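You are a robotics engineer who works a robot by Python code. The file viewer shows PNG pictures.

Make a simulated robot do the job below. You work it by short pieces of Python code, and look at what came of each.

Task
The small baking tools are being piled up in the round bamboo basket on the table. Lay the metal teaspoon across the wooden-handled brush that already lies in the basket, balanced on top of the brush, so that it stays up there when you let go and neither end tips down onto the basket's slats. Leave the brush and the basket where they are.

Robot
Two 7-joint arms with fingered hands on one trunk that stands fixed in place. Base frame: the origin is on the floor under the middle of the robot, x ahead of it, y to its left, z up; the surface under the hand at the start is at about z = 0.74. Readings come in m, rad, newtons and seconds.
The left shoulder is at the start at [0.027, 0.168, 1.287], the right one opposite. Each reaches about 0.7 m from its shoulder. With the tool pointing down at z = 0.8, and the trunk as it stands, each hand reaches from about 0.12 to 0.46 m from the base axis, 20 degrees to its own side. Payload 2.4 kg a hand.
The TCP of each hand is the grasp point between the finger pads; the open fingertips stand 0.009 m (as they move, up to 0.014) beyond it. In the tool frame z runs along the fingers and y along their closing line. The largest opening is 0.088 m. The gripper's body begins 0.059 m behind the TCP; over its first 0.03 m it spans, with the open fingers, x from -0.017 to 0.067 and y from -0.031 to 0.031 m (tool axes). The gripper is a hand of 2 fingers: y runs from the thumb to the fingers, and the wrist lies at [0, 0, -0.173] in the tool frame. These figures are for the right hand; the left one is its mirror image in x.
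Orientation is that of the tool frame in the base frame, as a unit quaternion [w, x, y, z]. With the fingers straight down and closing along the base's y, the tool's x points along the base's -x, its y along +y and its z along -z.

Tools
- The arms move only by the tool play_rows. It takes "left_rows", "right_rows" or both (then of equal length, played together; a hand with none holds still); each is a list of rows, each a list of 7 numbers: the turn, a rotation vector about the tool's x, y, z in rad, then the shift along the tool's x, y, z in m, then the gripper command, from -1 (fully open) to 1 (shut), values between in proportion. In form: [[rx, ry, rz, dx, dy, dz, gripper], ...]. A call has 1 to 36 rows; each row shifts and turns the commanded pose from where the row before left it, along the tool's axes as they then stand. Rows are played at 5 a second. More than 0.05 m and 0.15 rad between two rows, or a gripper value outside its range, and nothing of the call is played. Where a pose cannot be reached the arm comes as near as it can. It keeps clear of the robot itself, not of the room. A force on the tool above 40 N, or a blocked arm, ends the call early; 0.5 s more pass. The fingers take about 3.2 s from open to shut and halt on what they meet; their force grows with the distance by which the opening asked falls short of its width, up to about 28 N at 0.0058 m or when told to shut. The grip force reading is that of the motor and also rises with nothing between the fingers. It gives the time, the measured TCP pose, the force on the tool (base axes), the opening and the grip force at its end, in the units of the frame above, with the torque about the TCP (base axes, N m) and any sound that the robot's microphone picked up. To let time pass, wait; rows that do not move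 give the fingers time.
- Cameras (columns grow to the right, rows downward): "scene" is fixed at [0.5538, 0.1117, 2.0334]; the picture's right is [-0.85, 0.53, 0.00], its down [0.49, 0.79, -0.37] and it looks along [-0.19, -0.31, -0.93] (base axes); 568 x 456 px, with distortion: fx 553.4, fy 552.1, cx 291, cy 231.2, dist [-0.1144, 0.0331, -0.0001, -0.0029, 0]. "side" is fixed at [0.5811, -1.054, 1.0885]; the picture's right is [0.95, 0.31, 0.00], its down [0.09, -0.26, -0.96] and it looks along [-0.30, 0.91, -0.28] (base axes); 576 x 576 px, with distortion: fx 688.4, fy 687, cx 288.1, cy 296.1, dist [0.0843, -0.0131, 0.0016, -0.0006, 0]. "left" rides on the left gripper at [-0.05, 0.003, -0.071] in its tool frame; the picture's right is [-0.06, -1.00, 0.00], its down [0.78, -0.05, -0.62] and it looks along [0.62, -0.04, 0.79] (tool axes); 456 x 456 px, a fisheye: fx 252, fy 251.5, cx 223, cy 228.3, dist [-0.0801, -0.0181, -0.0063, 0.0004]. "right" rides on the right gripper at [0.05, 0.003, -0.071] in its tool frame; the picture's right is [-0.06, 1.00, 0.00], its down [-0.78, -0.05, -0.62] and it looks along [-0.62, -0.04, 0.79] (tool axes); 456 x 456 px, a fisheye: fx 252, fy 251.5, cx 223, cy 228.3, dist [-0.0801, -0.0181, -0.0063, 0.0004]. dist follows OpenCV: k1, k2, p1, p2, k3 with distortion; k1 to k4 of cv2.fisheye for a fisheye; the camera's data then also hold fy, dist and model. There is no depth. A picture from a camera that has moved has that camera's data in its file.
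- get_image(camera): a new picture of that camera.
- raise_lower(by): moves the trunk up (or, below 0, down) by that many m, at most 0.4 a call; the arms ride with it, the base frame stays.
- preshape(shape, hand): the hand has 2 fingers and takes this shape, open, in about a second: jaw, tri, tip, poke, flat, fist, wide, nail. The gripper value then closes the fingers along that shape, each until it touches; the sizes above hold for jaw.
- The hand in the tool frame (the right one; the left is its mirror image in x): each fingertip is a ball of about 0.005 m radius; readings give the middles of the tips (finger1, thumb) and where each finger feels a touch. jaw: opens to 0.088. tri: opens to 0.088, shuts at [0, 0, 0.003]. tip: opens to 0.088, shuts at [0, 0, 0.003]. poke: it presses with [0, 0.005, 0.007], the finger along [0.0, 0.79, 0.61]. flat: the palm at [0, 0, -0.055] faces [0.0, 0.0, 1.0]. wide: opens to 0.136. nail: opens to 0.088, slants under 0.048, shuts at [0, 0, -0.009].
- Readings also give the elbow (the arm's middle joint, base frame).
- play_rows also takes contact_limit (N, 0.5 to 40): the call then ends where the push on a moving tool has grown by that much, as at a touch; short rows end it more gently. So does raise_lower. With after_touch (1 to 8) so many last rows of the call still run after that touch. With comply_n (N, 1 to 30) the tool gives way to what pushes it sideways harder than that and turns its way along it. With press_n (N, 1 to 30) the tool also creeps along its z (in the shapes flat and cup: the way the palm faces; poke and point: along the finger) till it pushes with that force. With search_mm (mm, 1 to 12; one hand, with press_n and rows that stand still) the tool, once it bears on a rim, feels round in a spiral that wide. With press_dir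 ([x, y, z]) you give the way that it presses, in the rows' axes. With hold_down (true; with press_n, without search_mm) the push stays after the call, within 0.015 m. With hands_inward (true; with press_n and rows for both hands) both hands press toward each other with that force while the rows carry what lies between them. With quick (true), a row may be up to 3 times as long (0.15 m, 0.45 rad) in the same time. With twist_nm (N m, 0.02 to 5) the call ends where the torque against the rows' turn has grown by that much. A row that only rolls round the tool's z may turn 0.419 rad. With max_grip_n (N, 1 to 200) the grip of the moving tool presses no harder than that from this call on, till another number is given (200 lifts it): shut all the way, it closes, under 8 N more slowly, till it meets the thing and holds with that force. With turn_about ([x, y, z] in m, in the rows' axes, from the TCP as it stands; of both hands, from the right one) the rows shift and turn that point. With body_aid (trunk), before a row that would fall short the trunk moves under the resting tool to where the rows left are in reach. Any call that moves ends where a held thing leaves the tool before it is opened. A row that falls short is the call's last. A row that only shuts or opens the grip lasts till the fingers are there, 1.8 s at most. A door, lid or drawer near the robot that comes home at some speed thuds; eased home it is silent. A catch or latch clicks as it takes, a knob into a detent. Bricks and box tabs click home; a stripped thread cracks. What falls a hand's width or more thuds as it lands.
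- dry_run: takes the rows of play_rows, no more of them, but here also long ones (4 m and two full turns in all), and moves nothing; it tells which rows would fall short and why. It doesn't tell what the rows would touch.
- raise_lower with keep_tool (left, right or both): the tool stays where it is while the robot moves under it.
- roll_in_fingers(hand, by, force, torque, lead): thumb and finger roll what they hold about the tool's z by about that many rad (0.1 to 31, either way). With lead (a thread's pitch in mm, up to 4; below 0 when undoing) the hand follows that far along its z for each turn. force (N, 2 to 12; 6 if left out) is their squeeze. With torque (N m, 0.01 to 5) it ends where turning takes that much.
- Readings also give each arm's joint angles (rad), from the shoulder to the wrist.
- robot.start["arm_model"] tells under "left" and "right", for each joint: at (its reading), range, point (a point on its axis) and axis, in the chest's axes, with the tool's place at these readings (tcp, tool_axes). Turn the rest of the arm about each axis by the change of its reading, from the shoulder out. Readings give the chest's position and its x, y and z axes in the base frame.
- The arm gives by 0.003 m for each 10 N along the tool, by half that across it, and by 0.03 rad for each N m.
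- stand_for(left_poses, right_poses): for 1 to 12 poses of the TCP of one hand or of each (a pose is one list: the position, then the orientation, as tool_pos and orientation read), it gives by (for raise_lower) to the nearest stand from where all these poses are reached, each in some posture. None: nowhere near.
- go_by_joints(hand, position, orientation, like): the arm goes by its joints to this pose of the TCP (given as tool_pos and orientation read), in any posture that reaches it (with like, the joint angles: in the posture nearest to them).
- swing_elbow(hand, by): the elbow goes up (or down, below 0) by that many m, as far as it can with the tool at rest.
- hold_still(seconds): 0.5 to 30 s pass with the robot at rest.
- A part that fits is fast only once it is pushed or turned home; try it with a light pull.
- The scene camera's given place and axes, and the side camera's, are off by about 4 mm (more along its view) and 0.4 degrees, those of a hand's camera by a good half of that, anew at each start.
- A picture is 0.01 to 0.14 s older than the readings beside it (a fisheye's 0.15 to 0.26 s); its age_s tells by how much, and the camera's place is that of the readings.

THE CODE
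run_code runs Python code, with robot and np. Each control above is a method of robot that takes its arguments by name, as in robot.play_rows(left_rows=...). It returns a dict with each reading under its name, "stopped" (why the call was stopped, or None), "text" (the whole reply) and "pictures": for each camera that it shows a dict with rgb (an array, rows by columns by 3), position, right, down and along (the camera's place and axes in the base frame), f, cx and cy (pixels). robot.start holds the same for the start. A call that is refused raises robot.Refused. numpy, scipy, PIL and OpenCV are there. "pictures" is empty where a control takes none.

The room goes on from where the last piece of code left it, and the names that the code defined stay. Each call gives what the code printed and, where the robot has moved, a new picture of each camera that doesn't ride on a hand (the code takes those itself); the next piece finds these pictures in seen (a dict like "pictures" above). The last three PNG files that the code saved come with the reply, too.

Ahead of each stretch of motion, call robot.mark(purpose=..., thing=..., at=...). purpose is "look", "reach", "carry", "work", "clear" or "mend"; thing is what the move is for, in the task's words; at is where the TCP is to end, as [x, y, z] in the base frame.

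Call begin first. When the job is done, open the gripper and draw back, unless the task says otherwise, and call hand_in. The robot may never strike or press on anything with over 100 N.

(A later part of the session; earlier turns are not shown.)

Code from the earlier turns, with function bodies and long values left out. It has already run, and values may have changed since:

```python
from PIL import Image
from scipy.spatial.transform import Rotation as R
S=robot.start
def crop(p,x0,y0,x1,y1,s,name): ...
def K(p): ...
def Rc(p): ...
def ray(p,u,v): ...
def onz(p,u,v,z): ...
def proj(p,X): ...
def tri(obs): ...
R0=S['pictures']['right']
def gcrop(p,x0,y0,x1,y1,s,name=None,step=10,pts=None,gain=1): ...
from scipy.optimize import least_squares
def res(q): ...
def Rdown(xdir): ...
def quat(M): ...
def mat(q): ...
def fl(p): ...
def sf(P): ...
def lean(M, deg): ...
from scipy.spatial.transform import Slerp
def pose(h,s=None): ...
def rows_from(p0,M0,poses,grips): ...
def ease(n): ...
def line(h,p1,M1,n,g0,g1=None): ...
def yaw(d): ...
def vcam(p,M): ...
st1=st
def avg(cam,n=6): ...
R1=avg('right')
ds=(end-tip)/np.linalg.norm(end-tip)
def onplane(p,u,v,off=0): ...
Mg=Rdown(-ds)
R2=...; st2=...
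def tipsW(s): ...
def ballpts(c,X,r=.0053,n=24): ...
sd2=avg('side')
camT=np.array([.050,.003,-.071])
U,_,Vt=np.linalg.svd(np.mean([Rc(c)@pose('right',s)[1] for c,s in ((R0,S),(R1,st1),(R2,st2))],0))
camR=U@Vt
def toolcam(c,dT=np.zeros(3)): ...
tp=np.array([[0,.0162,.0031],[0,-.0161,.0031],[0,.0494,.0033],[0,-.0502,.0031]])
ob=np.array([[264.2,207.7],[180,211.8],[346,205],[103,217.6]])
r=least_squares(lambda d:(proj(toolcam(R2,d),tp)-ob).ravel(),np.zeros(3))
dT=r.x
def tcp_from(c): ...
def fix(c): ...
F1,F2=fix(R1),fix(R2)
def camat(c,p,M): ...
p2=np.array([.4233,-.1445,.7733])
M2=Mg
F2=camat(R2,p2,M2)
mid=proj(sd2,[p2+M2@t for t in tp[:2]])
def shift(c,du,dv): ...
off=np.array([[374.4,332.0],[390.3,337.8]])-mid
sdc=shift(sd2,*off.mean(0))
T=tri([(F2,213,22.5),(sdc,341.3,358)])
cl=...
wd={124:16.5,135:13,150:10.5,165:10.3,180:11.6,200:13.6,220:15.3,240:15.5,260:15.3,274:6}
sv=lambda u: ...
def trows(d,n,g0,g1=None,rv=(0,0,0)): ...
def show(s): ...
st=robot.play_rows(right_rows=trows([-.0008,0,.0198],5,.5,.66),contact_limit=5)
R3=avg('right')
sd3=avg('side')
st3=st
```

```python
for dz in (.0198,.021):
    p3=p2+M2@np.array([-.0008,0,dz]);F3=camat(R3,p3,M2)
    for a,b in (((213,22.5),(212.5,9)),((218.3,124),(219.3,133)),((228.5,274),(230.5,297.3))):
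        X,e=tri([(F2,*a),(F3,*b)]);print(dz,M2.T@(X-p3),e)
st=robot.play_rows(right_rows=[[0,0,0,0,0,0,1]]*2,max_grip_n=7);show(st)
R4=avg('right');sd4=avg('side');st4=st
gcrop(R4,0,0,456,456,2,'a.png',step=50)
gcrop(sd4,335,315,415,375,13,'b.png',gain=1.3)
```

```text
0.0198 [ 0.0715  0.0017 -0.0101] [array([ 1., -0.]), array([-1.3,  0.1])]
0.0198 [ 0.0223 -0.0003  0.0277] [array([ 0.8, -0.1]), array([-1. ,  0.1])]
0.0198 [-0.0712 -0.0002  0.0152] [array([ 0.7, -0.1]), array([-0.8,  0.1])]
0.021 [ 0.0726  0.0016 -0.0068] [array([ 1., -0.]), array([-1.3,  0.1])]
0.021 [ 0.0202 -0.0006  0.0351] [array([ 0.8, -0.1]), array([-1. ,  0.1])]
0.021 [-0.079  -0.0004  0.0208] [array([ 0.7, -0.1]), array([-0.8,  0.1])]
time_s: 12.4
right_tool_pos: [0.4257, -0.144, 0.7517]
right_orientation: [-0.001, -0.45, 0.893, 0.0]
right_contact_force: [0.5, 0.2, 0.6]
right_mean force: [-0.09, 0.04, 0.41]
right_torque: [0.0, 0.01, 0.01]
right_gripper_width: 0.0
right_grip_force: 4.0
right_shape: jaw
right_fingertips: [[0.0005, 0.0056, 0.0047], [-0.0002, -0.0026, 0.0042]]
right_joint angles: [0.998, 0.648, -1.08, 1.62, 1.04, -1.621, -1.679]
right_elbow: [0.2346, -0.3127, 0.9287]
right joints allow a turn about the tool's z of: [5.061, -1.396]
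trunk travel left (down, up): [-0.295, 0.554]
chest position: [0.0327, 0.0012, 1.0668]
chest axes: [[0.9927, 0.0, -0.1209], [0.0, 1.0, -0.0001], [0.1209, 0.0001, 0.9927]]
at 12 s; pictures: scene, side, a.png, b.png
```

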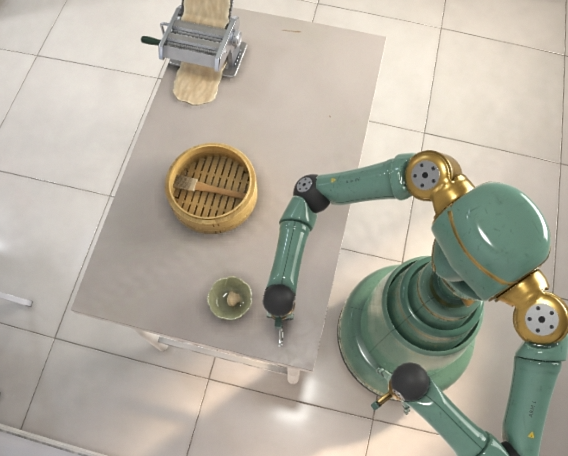

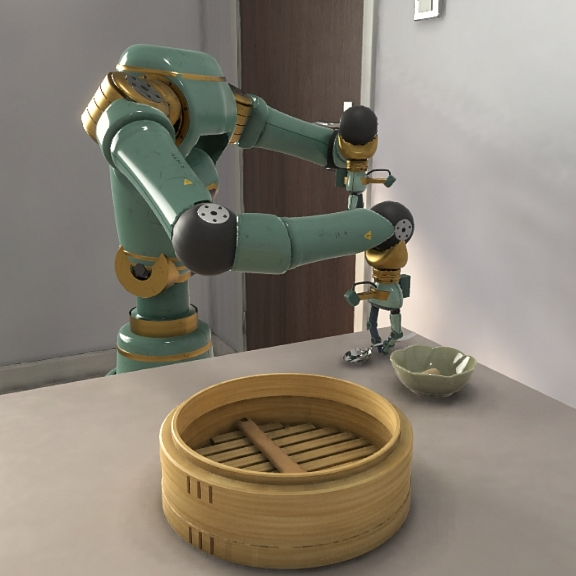

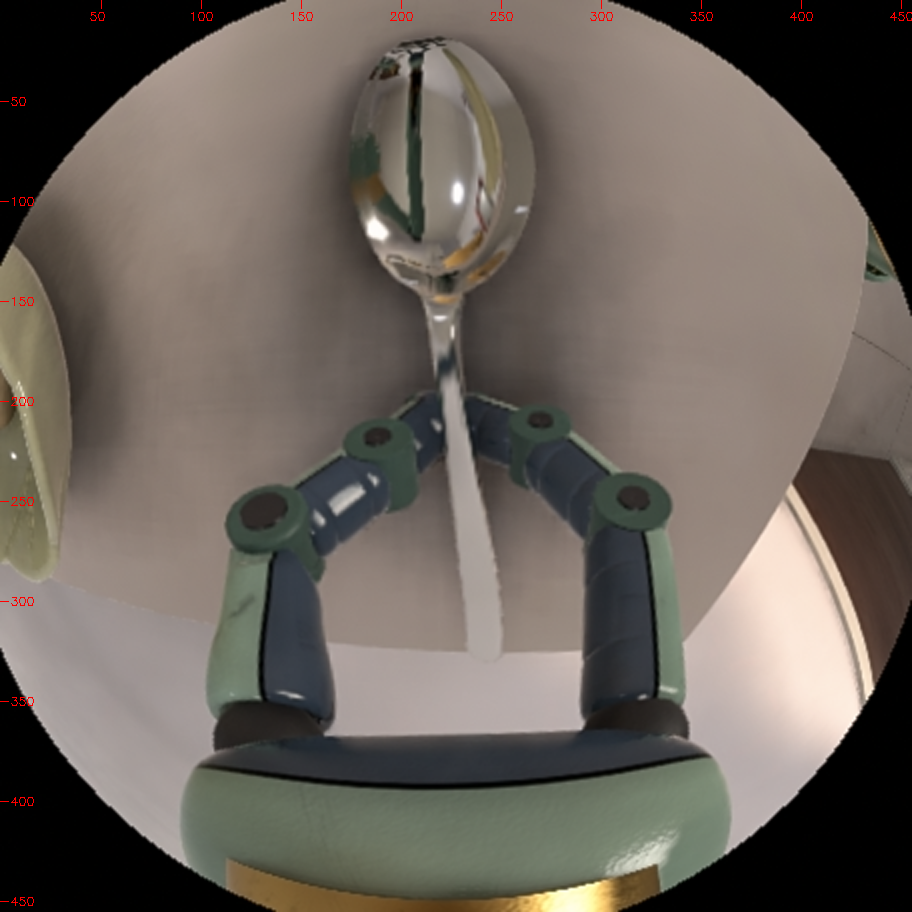

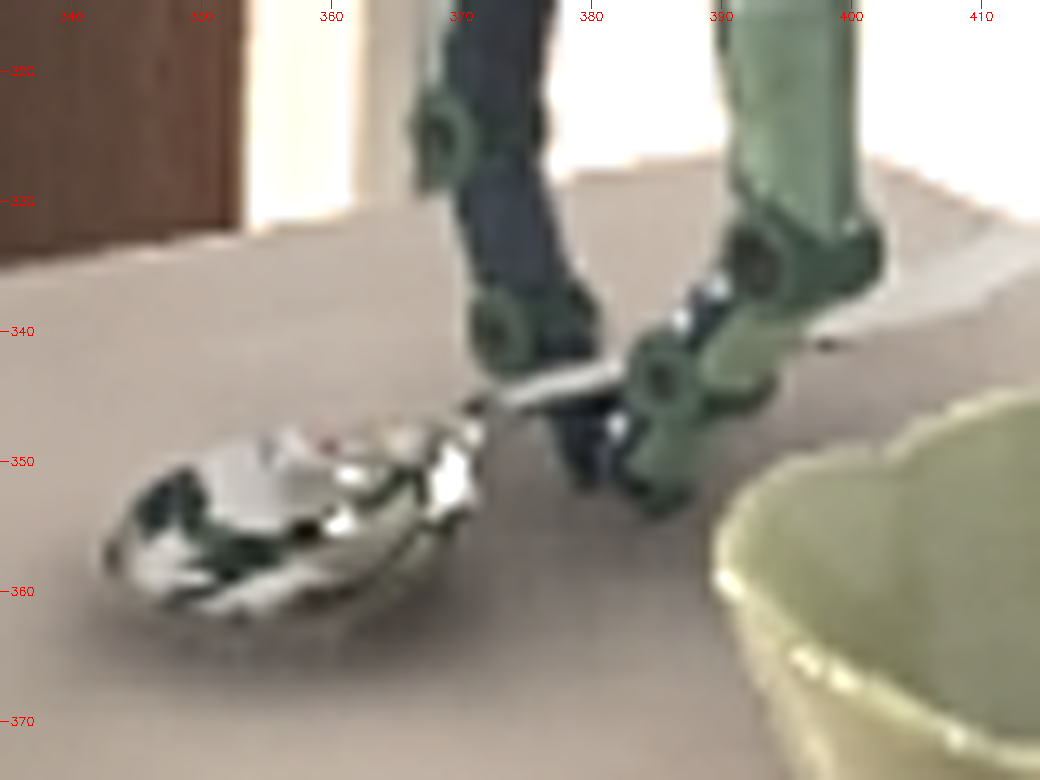

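```python
print([k for k in st.keys() if k.startswith('right')])
R4=avg('right');sd4=avg('side')
p3=np.array([.4245,-.1442,.7525])
def tipsP(s,p,M): return np.array([p+M@np.array(t) for t in s['right_fingertips']])
ims=[]
for c,s,p in ((sd2,st2,p2),(sd3,st3,p3),(sd4,st4,p3)):
    cc=shift(c,*off.mean(0))
    ims.append(gcrop(cc,362,328,402,358,16,pts=np.vstack([ballpts(cc,X,.0057) for X in tipsP(s,p,M2)]),gain=1.6,step=5))
    print(proj(cc,tipsP(s,p,M2)))
ims.append(gcrop(sd4,362,328,402,358,16,gain=2.2,step=5))
Image.fromarray(np.vstack([np.hstack(ims[:2]),np.hstack(ims[2:])])).save('a.png')
gcrop(R4,165,140,290,260,8,'b.png',gain=1.5)
gcrop(sd4,335,315,435,375,10,'c.png',gain=1.1)
```

```text
['right_tool_pos', 'right_orientation', 'right_contact_force', 'right_mean force', 'right_torque', 'right_gripper_width', 'right_grip_force', 'right_shape', 'right_fingertips', 'right_joint angles', 'right_elbow', "right joints allow a turn about the tool's z of"]
[[374.2693 331.9611]
 [390.186  337.7017]]
[[376.2971 346.1397]
 [388.8562 352.0945]]
[[379.5908 348.8418]
 [383.9647 350.0788]]
at 12 s; pictures: a.png, b.png, c.png
```

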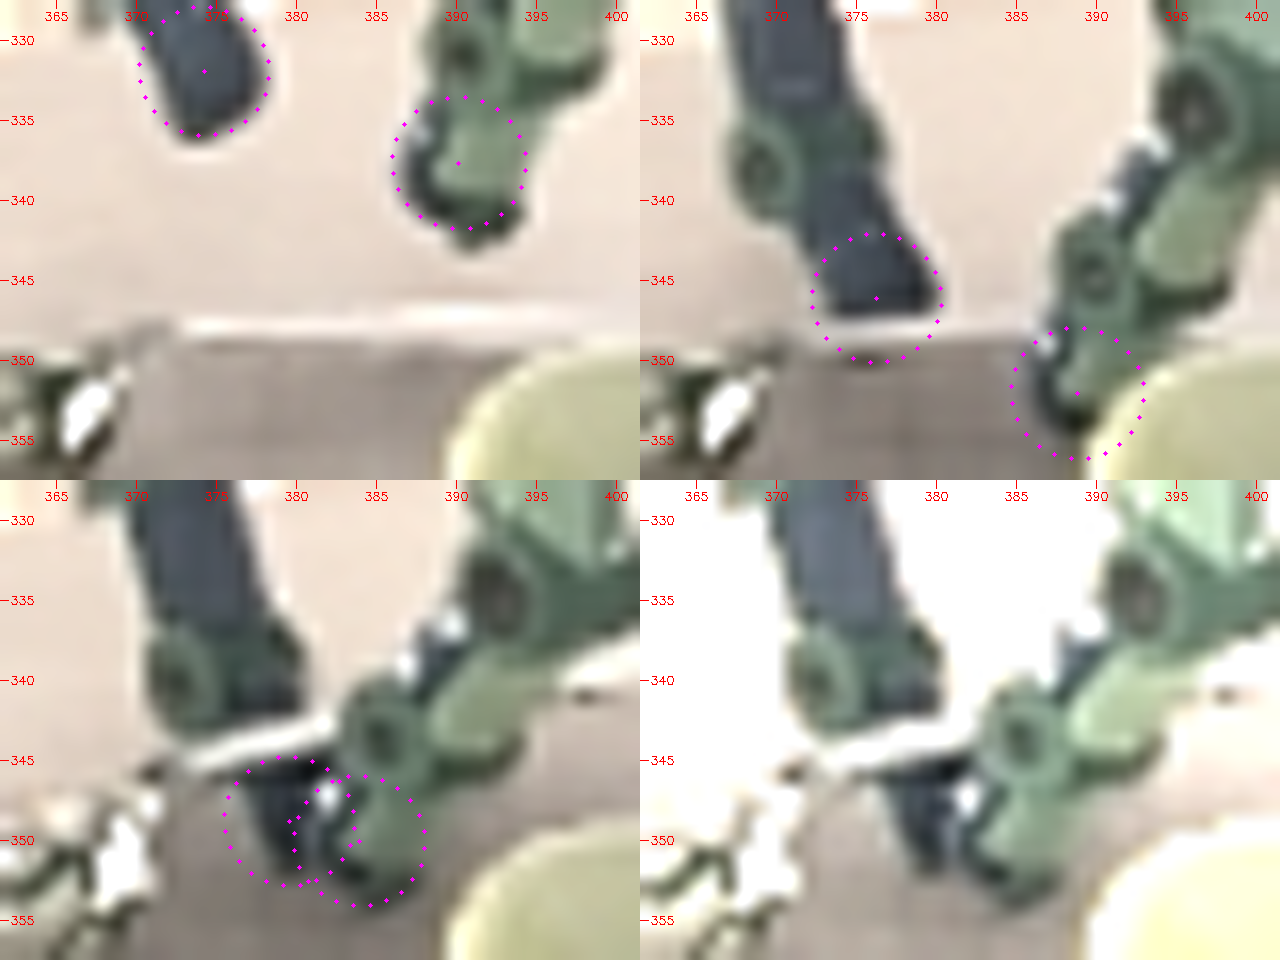

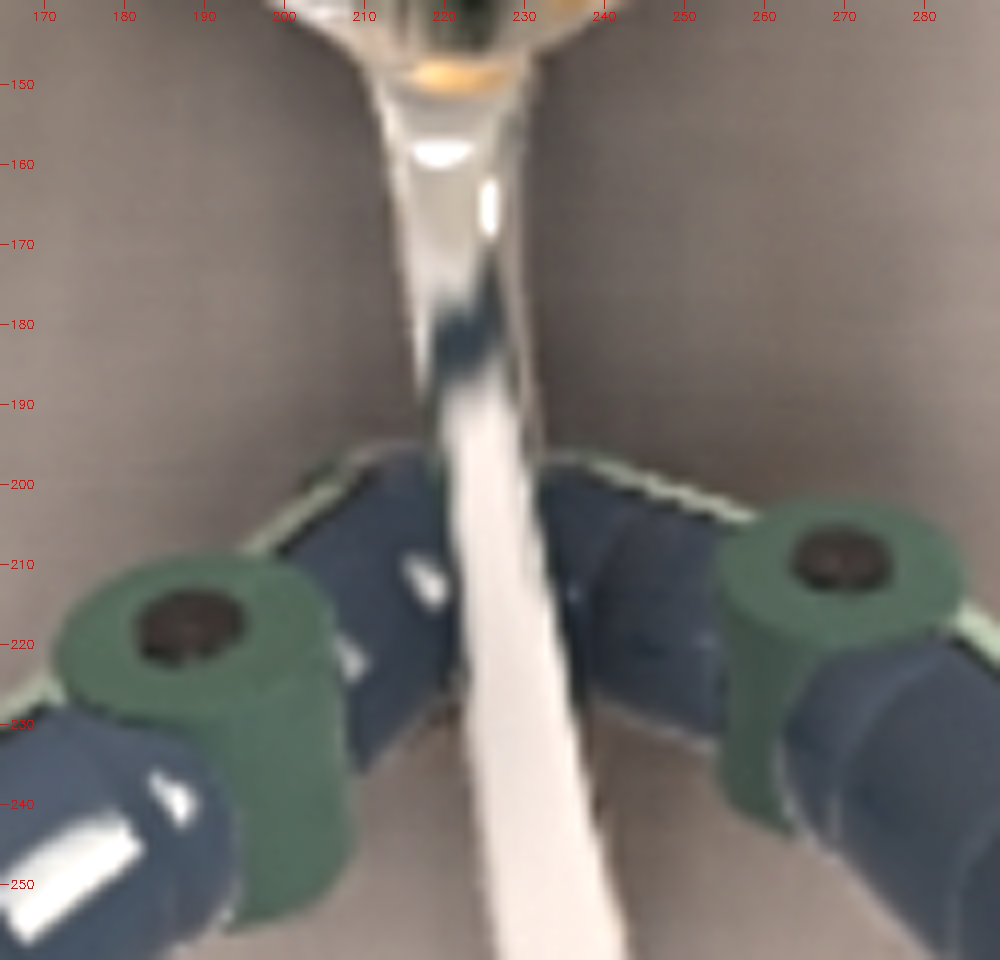

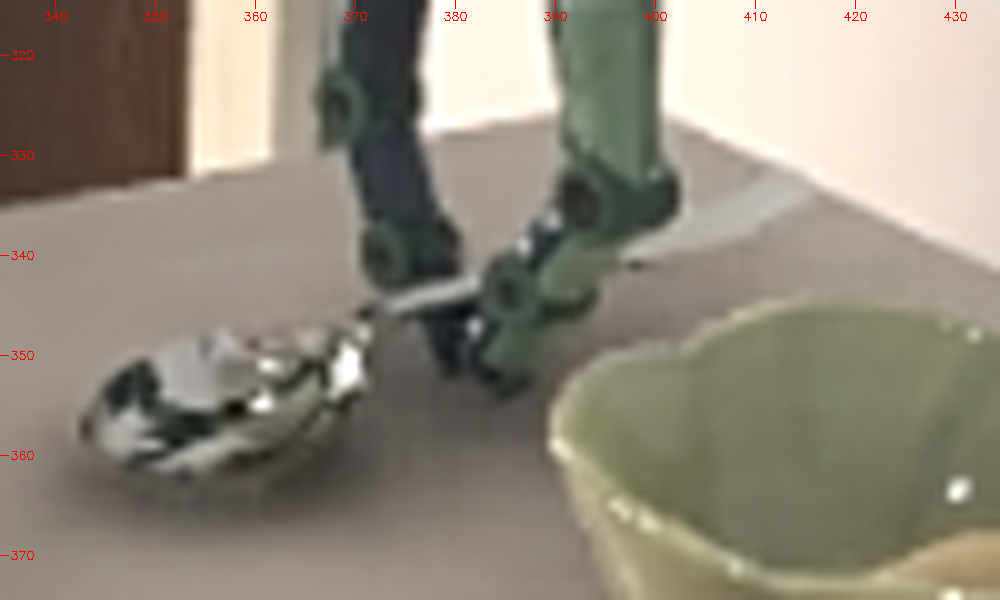

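```python
robot.mark(purpose='mend',thing='metal teaspoon',at=[.4245,-.1442,.7545])
st=robot.play_rows(right_rows=[[0,0,0,0,0,0,.9],[0,0,0,0,0,0,.82],[0,0,0,0,0,-.0008,.74],[0,0,0,0,0,-.001,.66]]);show(st)
R5=avg('right');sd5=avg('side');st5=st
print(tcp_from(R5)[0])
gcrop(R5,0,0,456,456,2,'a.png',step=50)
gcrop(sd5,335,315,435,375,10,'b.png',gain=1.3)
```

```text
time_s: 14.0
right_tool_pos: [0.4261, -0.1429, 0.7537]
right_orientation: [-0.001, -0.448, 0.894, 0.001]
right_contact_force: [-0.2, -0.1, 0.2]
right_torque: [-0.01, -0.05, -0.01]
right_gripper_width: 0.0159
right_grip_force: 0.0
right_shape: jaw
right_fingertips: [[-0.0004, 0.013, 0.003], [0.0001, -0.0123, 0.0023]]
right_joint angles: [1.002, 0.649, -1.079, 1.627, 1.042, -1.627, -1.676]
right_elbow: [0.2385, -0.3118, 0.9288]
right joints allow a turn about the tool's z of: [5.061, -1.396]
trunk travel left (down, up): [-0.295, 0.554]
chest position: [0.0327, 0.0011, 1.0668]
chest axes: [[0.9927, 0.0, -0.1208], [0.0, 1.0, 0.0], [0.1208, 0.0, 0.9927]]
[ 0.4251 -0.1452  0.7538]
at 14 s; pictures: scene, side, a.png, b.png
```

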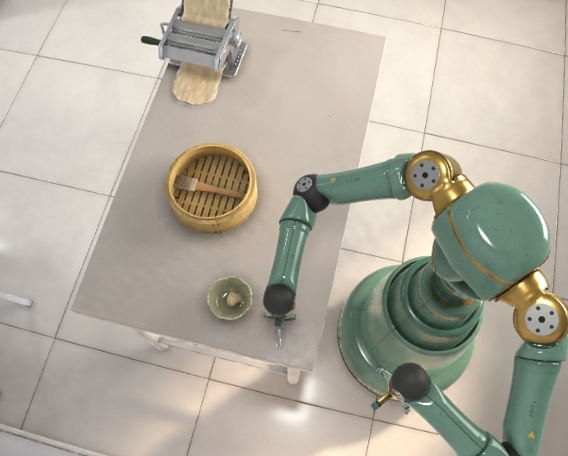

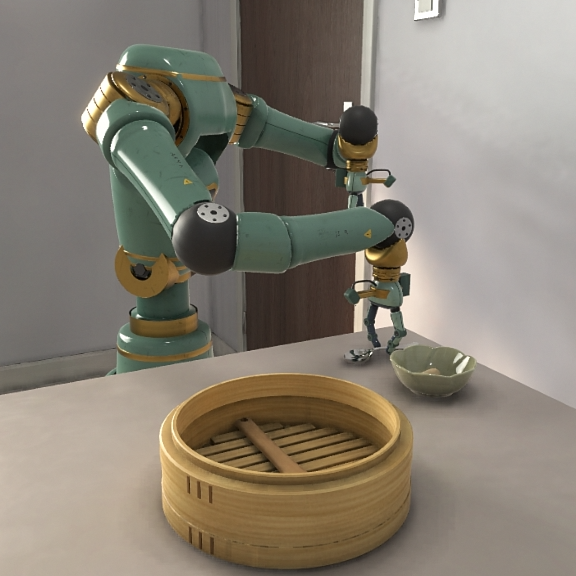

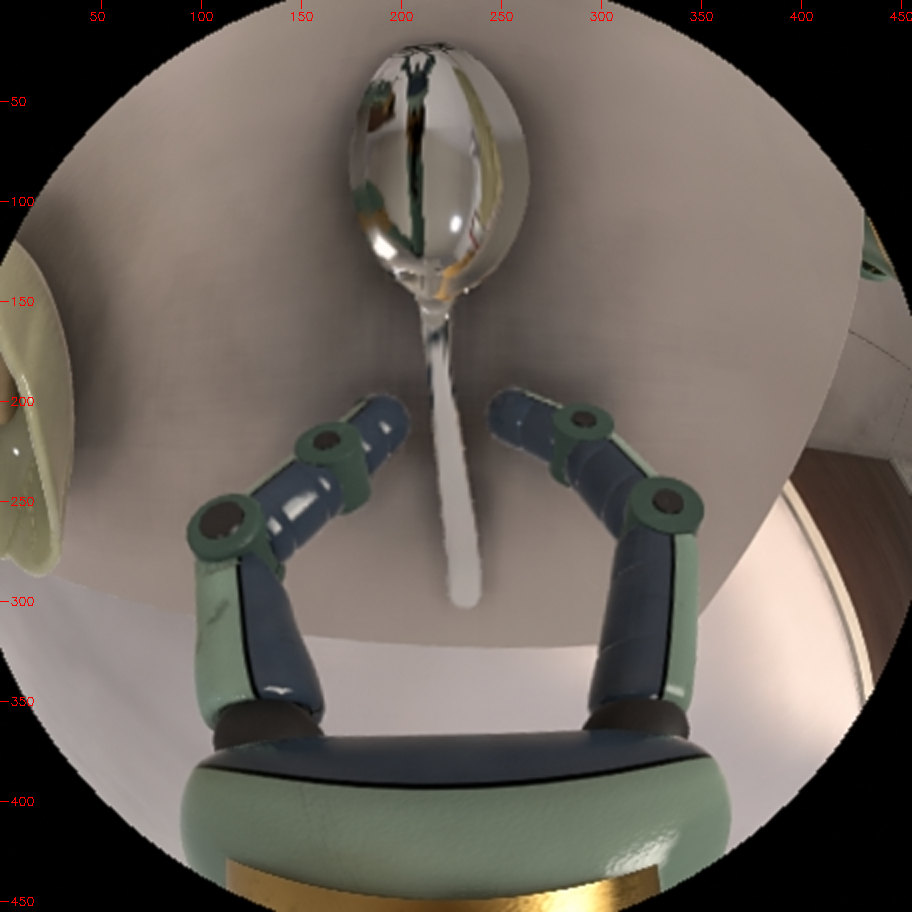

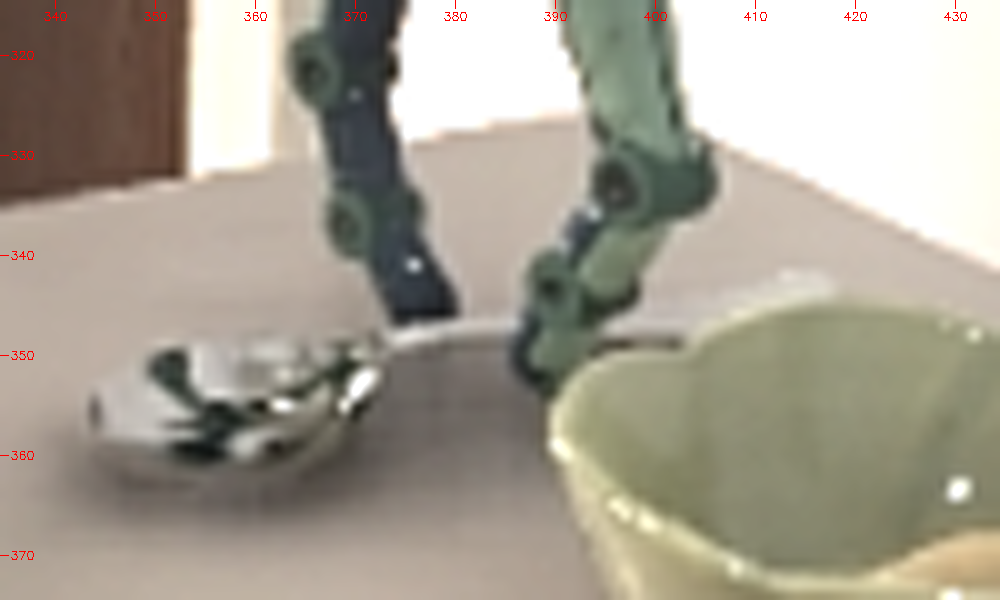

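```python
Image.fromarray(np.hstack([gcrop(c,160,0,280,165,5,gain=1.2) for c in (R3,R5)])).save('a.png')
Image.fromarray(np.hstack([gcrop(c,180,140,270,310,6,gain=1.2) for c in (R3,R5)])).save('b.png')
def edges(c,v,u0,u1):
    r=c['rgb'][v-1:v+2,u0:u1].astype(float).mean((0,2));g=np.gradient(r)
    def sub(i,g):
        a,b,cc=g[i-1],g[i],g[i+1];return i+.5*(a-cc)/(a-2*b+cc)
    return u0+sub(np.argmax(g[1:-1])+1,g),u0+sub(np.argmin(g[1:-1])+1,g)
prof_s=[0,.045,.0496,.0556,.0626,.0705,.0818,.0948,.1097,.125,.14];prof_z=[.7516,.7521,.7532,.7541,.7533,.7517,.7496,.7473,.7448,.7430,.7430]
def handle(c,p,M,tipuv,vs):
    F=camat(c,p,M);T=onz(F,*tipuv,.7516);print('tip',M.T@(T-p))
    for v in vs:
        uc=int(np.interp(v,[170,300],[221,231]));a,b=edges(c,v,uc-14,uc+14);z=.75
        for i in range(10):
            X=onz(F,(a+b)/2,v,z);s=np.linalg.norm((X-T)[:2]);z=np.interp(s,prof_s,prof_z)
        print(v,round(a,1),round(b,1),'s %.4f'%s,M.T@(X-p),'w %.4f'%np.linalg.norm(onz(F,a,v,z)-onz(F,b,v,z)))
p5=p3+[0,0,.0017]
handle(R3,p3,M2,(212.5,9),range(185,295,12))
handle(R5,p5,M2,(215,21),range(200,300,12))
```

```text
tip [0.0749 0.0018 0.0009]
185 217.6 226.9 s 0.0625 [ 0.0124  0.0007 -0.0008] w 0.0031
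197 217.8 229.2 s 0.0678 [0.0071 0.0008 0.0003] w 0.0039
209 216.7 231.3 s 0.0736 [0.0014 0.0007 0.0014] w 0.0052
221 217.6 232.9 s 0.0798 [-0.0049  0.0008  0.0025] w 0.0058
233 218.1 234.4 s 0.0867 [-0.0118  0.0008  0.0038] w 0.0065
245 218.9 235.5 s 0.0944 [-0.0195  0.0008  0.0051] w 0.0070
257 219.0 236.8 s 0.1031 [-0.0281  0.0007  0.0066] w 0.0080
269 220.8 236.9 s 0.1128 [-0.0378  0.0007  0.0081] w 0.0077
281 221.3 237.7 s 0.1234 [-0.0485  0.0006  0.0093] w 0.0085
293 222.3 237.7 s 0.1342 [-0.0592  0.0004  0.0095] w 0.0085
tip [0.0698 0.0022 0.0026]
200 216.5 226.5 s 0.0645 [ 0.0053 -0.      0.0013] w 0.0035
212 216.2 229.2 s 0.0705 [-0.0007  0.0001  0.0025] w 0.0048
224 217.3 231.4 s 0.0770 [-0.0072  0.0003  0.0037] w 0.0054
236 219.0 232.7 s 0.0842 [-0.0144  0.0005  0.005 ] w 0.0056
248 220.0 234.9 s 0.0922 [-0.0224  0.0008  0.0064] w 0.0064
260 221.1 236.9 s 0.1013 [-0.0315  0.001   0.008 ] w 0.0074
272 222.0 238.1 s 0.1116 [-0.0418  0.0011  0.0096] w 0.0080
284 223.8 239.7 s 0.1229 [-0.0531  0.0016  0.0109] w 0.0085
296 224.4 239.9 s 0.1343 [-0.0645  0.0014  0.0112] w 0.0089
at 14 s; pictures: a.png, b.png
```

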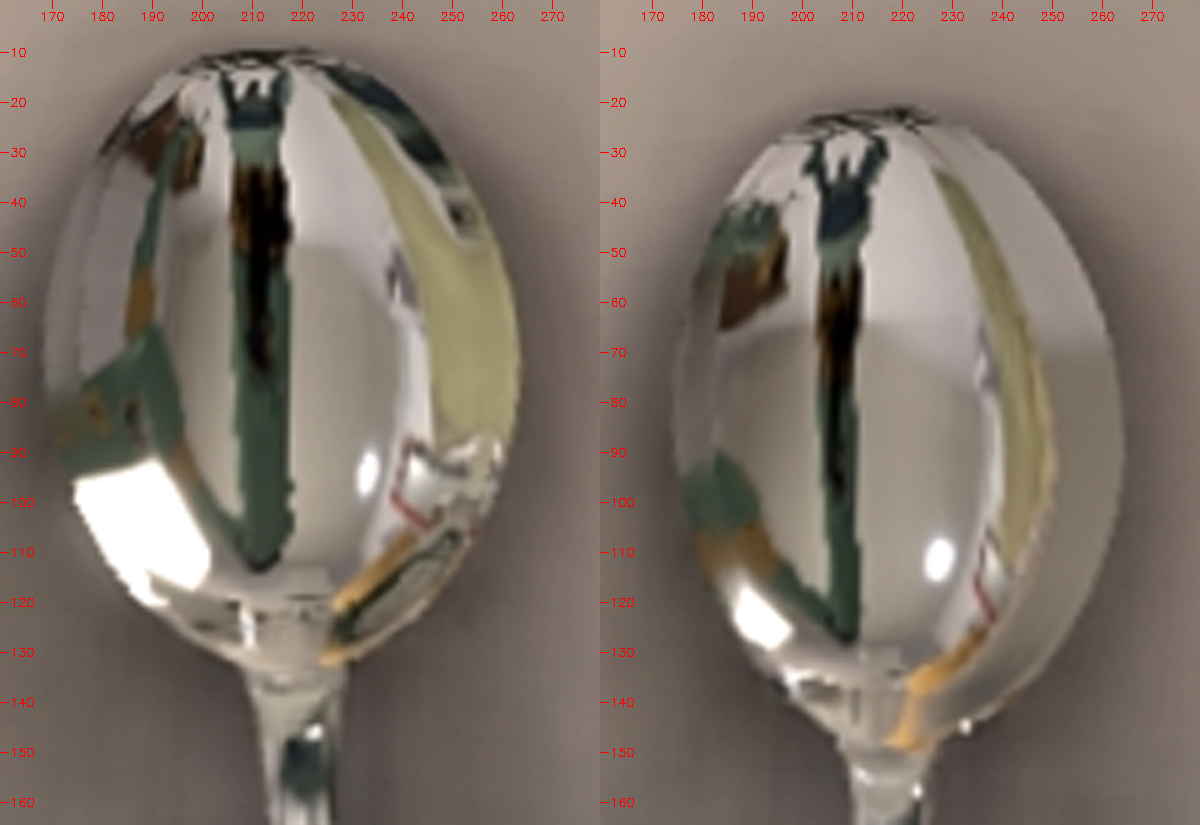

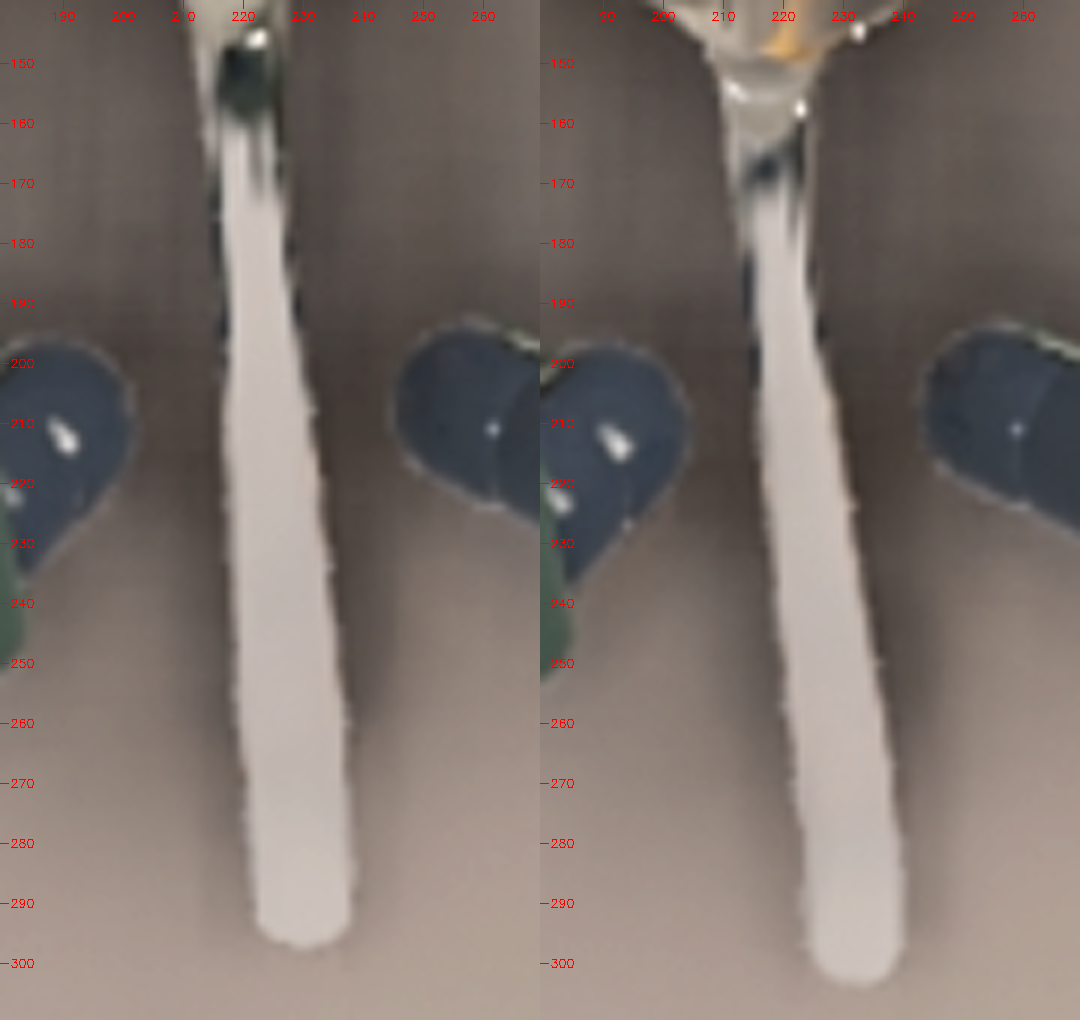

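```python
rr=trows([-.006,-.0007,.0002],5,.66,.66,rv=(-np.radians(11),0,0))
print(robot.dry_run(right_rows=rr)['text'])
robot.mark(purpose='mend',thing='metal teaspoon',at=[.429,-.1397,.754])
st=robot.play_rows(right_rows=rr,contact_limit=5);show(st)
R6=avg('right');sd6=avg('side');st6=st
print(tcp_from(R6)[0])
gcrop(R6,130,0,320,310,4,'a.png',step=20)
gcrop(sd6,360,325,420,365,16,'b.png',gain=1.3,step=5)
```

```text
every row is in reach
right fingertips at the last pose, as now bent (base frame): [[0.419, -0.132, 0.754], [0.439, -0.147, 0.749]]
time_s: 15.5
right_tool_pos: [0.4288, -0.1406, 0.7543]
right_orientation: [-0.044, -0.448, 0.889, 0.087]
right_contact_force: [-0.7, -0.2, -0.8]
right_torque: [-0.05, -0.01, -0.03]
right_gripper_width: 0.0159
right_grip_force: 0.1
right_shape: jaw
right_fingertips: [[-0.0004, 0.013, 0.003], [0.0001, -0.0123, 0.0023]]
right_joint angles: [1.023, 0.595, -1.03, 1.447, 1.208, -1.658, -1.801]
right_elbow: [0.243, -0.3007, 0.9274]
right joints allow a turn about the tool's z of: [5.061, -1.222]
trunk travel left (down, up): [-0.295, 0.554]
chest position: [0.0328, 0.0012, 1.0668]
chest axes: [[0.9927, 0.0, -0.1209], [0.0, 1.0, -0.0001], [0.1209, 0.0001, 0.9927]]
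[ 0.4298 -0.1407  0.7548]
at 16 s; pictures: scene, side, a.png, b.png
```

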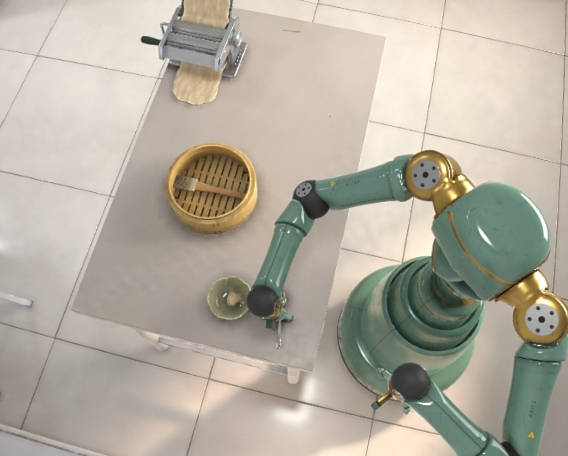

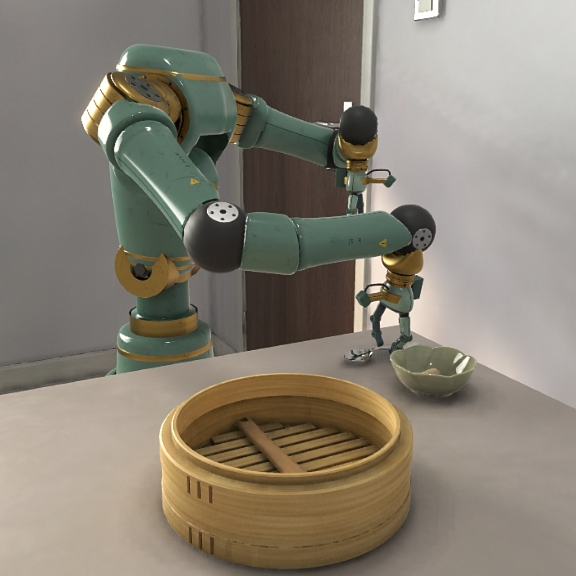

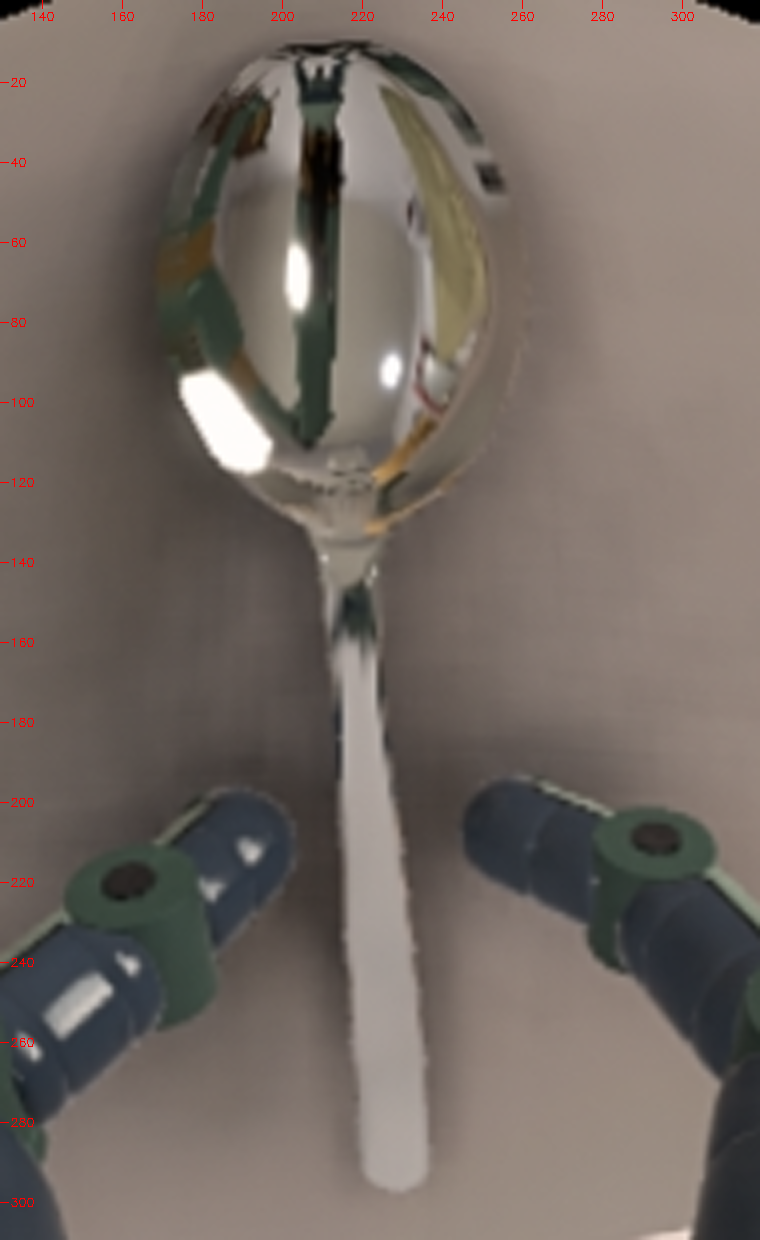

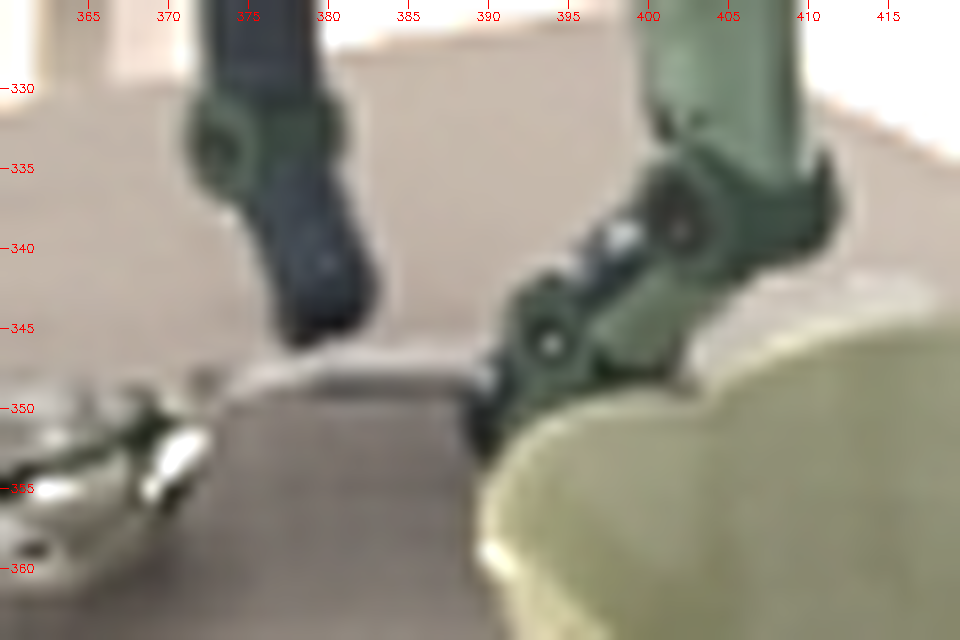

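```python
st=robot.play_rows(right_rows=[[0,0,0,0,0,0,1]]*2,max_grip_n=5);show(st)
R7=avg('right');sd7=avg('side');st7=st
gcrop(R7,130,0,320,340,3,'a.png',step=20)
gcrop(sd7,335,315,435,375,10,'b.png',gain=1.3)
```

```text
time_s: 17.1
right_tool_pos: [0.4304, -0.1378, 0.7556]
right_orientation: [-0.044, -0.446, 0.89, 0.085]
right_contact_force: [-0.1, 0.6, 3.9]
right_mean force: [0.12, 0.16, 1.52]
right_torque: [0.0, 0.0, -0.02]
right_gripper_width: 0.0019
right_grip_force: 4.6
right_shape: jaw
right_fingertips: [[-0.0009, 0.0052, 0.0027], [0.0003, -0.0035, 0.0013]]
right_touch: [[-0.0003, 0.0021, 0.0046], [0.0004, -0.0007, 0.0033]]
right_joint angles: [1.026, 0.593, -1.028, 1.447, 1.21, -1.662, -1.801]
right_elbow: [0.2468, -0.3014, 0.9327]
right joints allow a turn about the tool's z of: [5.061, -1.222]
trunk travel left (down, up): [-0.295, 0.554]
chest position: [0.0324, 0.0014, 1.0668]
chest axes: [[0.9927, 0.0, -0.1205], [0.0, 1.0, -0.0003], [0.1205, 0.0003, 0.9927]]
at 17 s; pictures: scene, side, a.png, b.png
```

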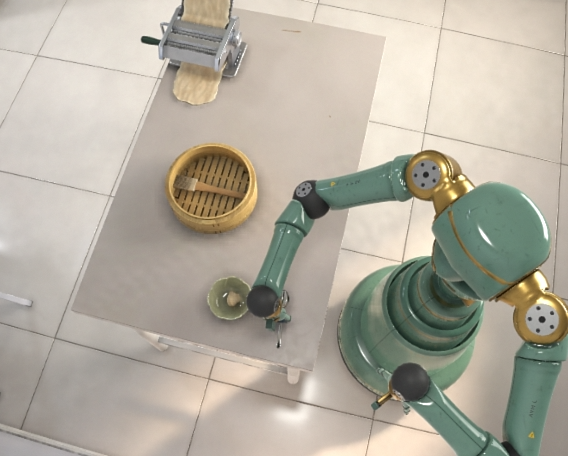

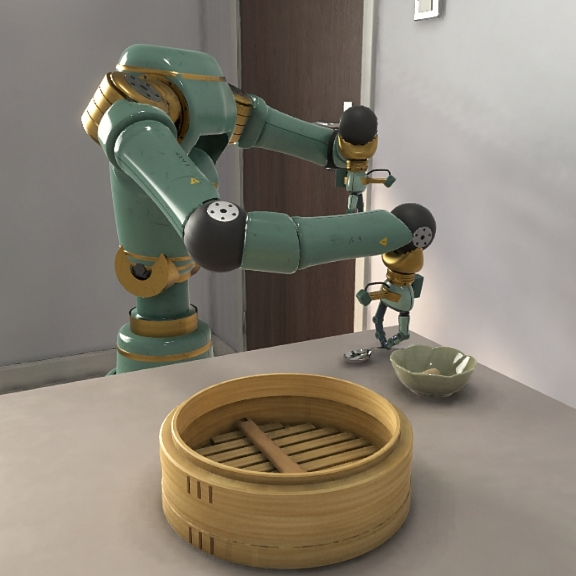

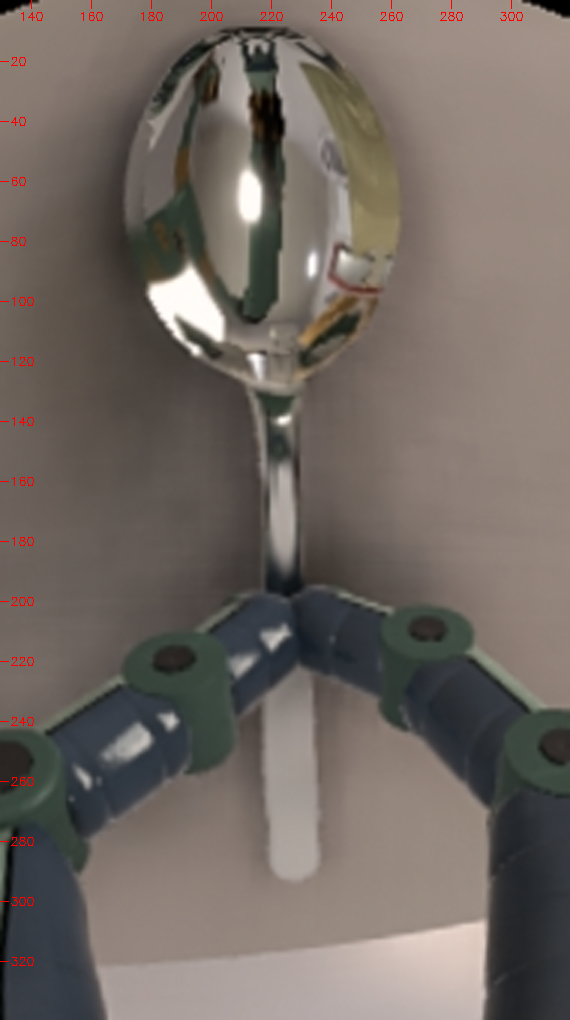

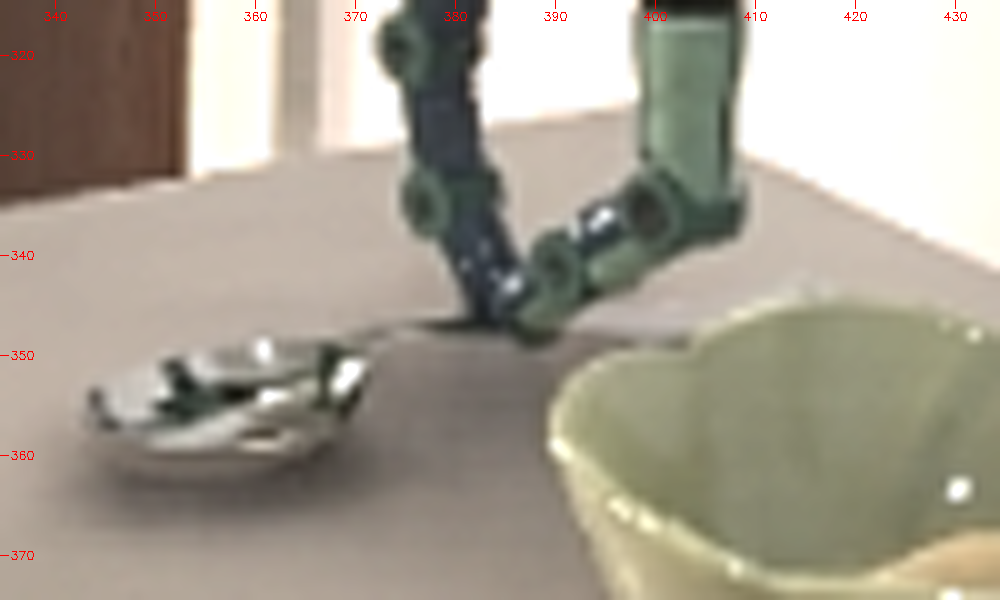

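```python
robot.mark(purpose='mend',thing='metal teaspoon',at=[.429,-.140,.766])
p0,M0=np.array([.4293,-.1403,.7545]),pose('right',st6)[1]
sl=Slerp([0,1],R.from_matrix([M0,Mg]));p1=np.array([.4288,-.1398,.766])
ts=np.r_[.05,.12,.3,.6,.87,1]
rr=rows_from(p0,M0,[(p0+(p1-p0)*t,sl(t).as_matrix()) for t in ts],[.8,.65,.5,.35,.2,.05])
st=robot.play_rows(right_rows=rr);show(st)
st=robot.preshape(shape='nail',hand='right');show(st)
R8=avg('right');sd8=avg('side');st8=st
gcrop(R8,0,0,456,456,2,'a.png',step=50)
gcrop(sd8,335,285,435,375,10,'b.png',gain=1.3)
```

```text
time_s: 19.1
right_tool_pos: [0.4288, -0.1399, 0.7654]
right_orientation: [0.0, -0.449, 0.893, 0.0]
right_contact_force: [0.4, 0.3, -0.4]
right_torque: [0.02, -0.02, 0.0]
right_gripper_width: 0.0408
right_grip_force: 0.1
right_shape: jaw
right_fingertips: [[0.0002, 0.026, 0.0027], [0.0007, -0.0253, 0.0031]]
right_joint angles: [1.025, 0.637, -1.072, 1.634, 1.052, -1.653, -1.662]
right_elbow: [0.2385, -0.3089, 0.9314]
right joints allow a turn about the tool's z of: [5.061, -1.396]
trunk travel left (down, up): [-0.295, 0.555]
chest position: [0.0327, 0.0012, 1.0668]
chest axes: [[0.9927, 0.0, -0.1209], [0.0, 1.0, -0.0001], [0.1209, 0.0001, 0.9927]]
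time_s: 20.0
right_tool_pos: [0.4287, -0.14, 0.7655]
right_orientation: [0.0, -0.449, 0.893, 0.0]
right_contact_force: [-0.3, 0.0, 0.2]
right_torque: [0.0, -0.01, 0.01]
right_gripper_width: 0.0869
right_grip_force: 0.0
right_shape: nail
right_fingertips: [[0.0, 0.0484, 0.0034], [0.0003, -0.0492, 0.0027]]
right_joint angles: [1.025, 0.637, -1.072, 1.634, 1.054, -1.655, -1.662]
right_elbow: [0.2385, -0.3089, 0.9314]
trunk travel left (down, up): [-0.295, 0.555]
chest position: [0.0327, 0.0012, 1.0668]
chest axes: [[0.9927, 0.0, -0.1209], [0.0, 1.0, -0.0001], [0.1209, 0.0001, 0.9927]]
at 20 s; pictures: scene, side, a.png, b.png
```

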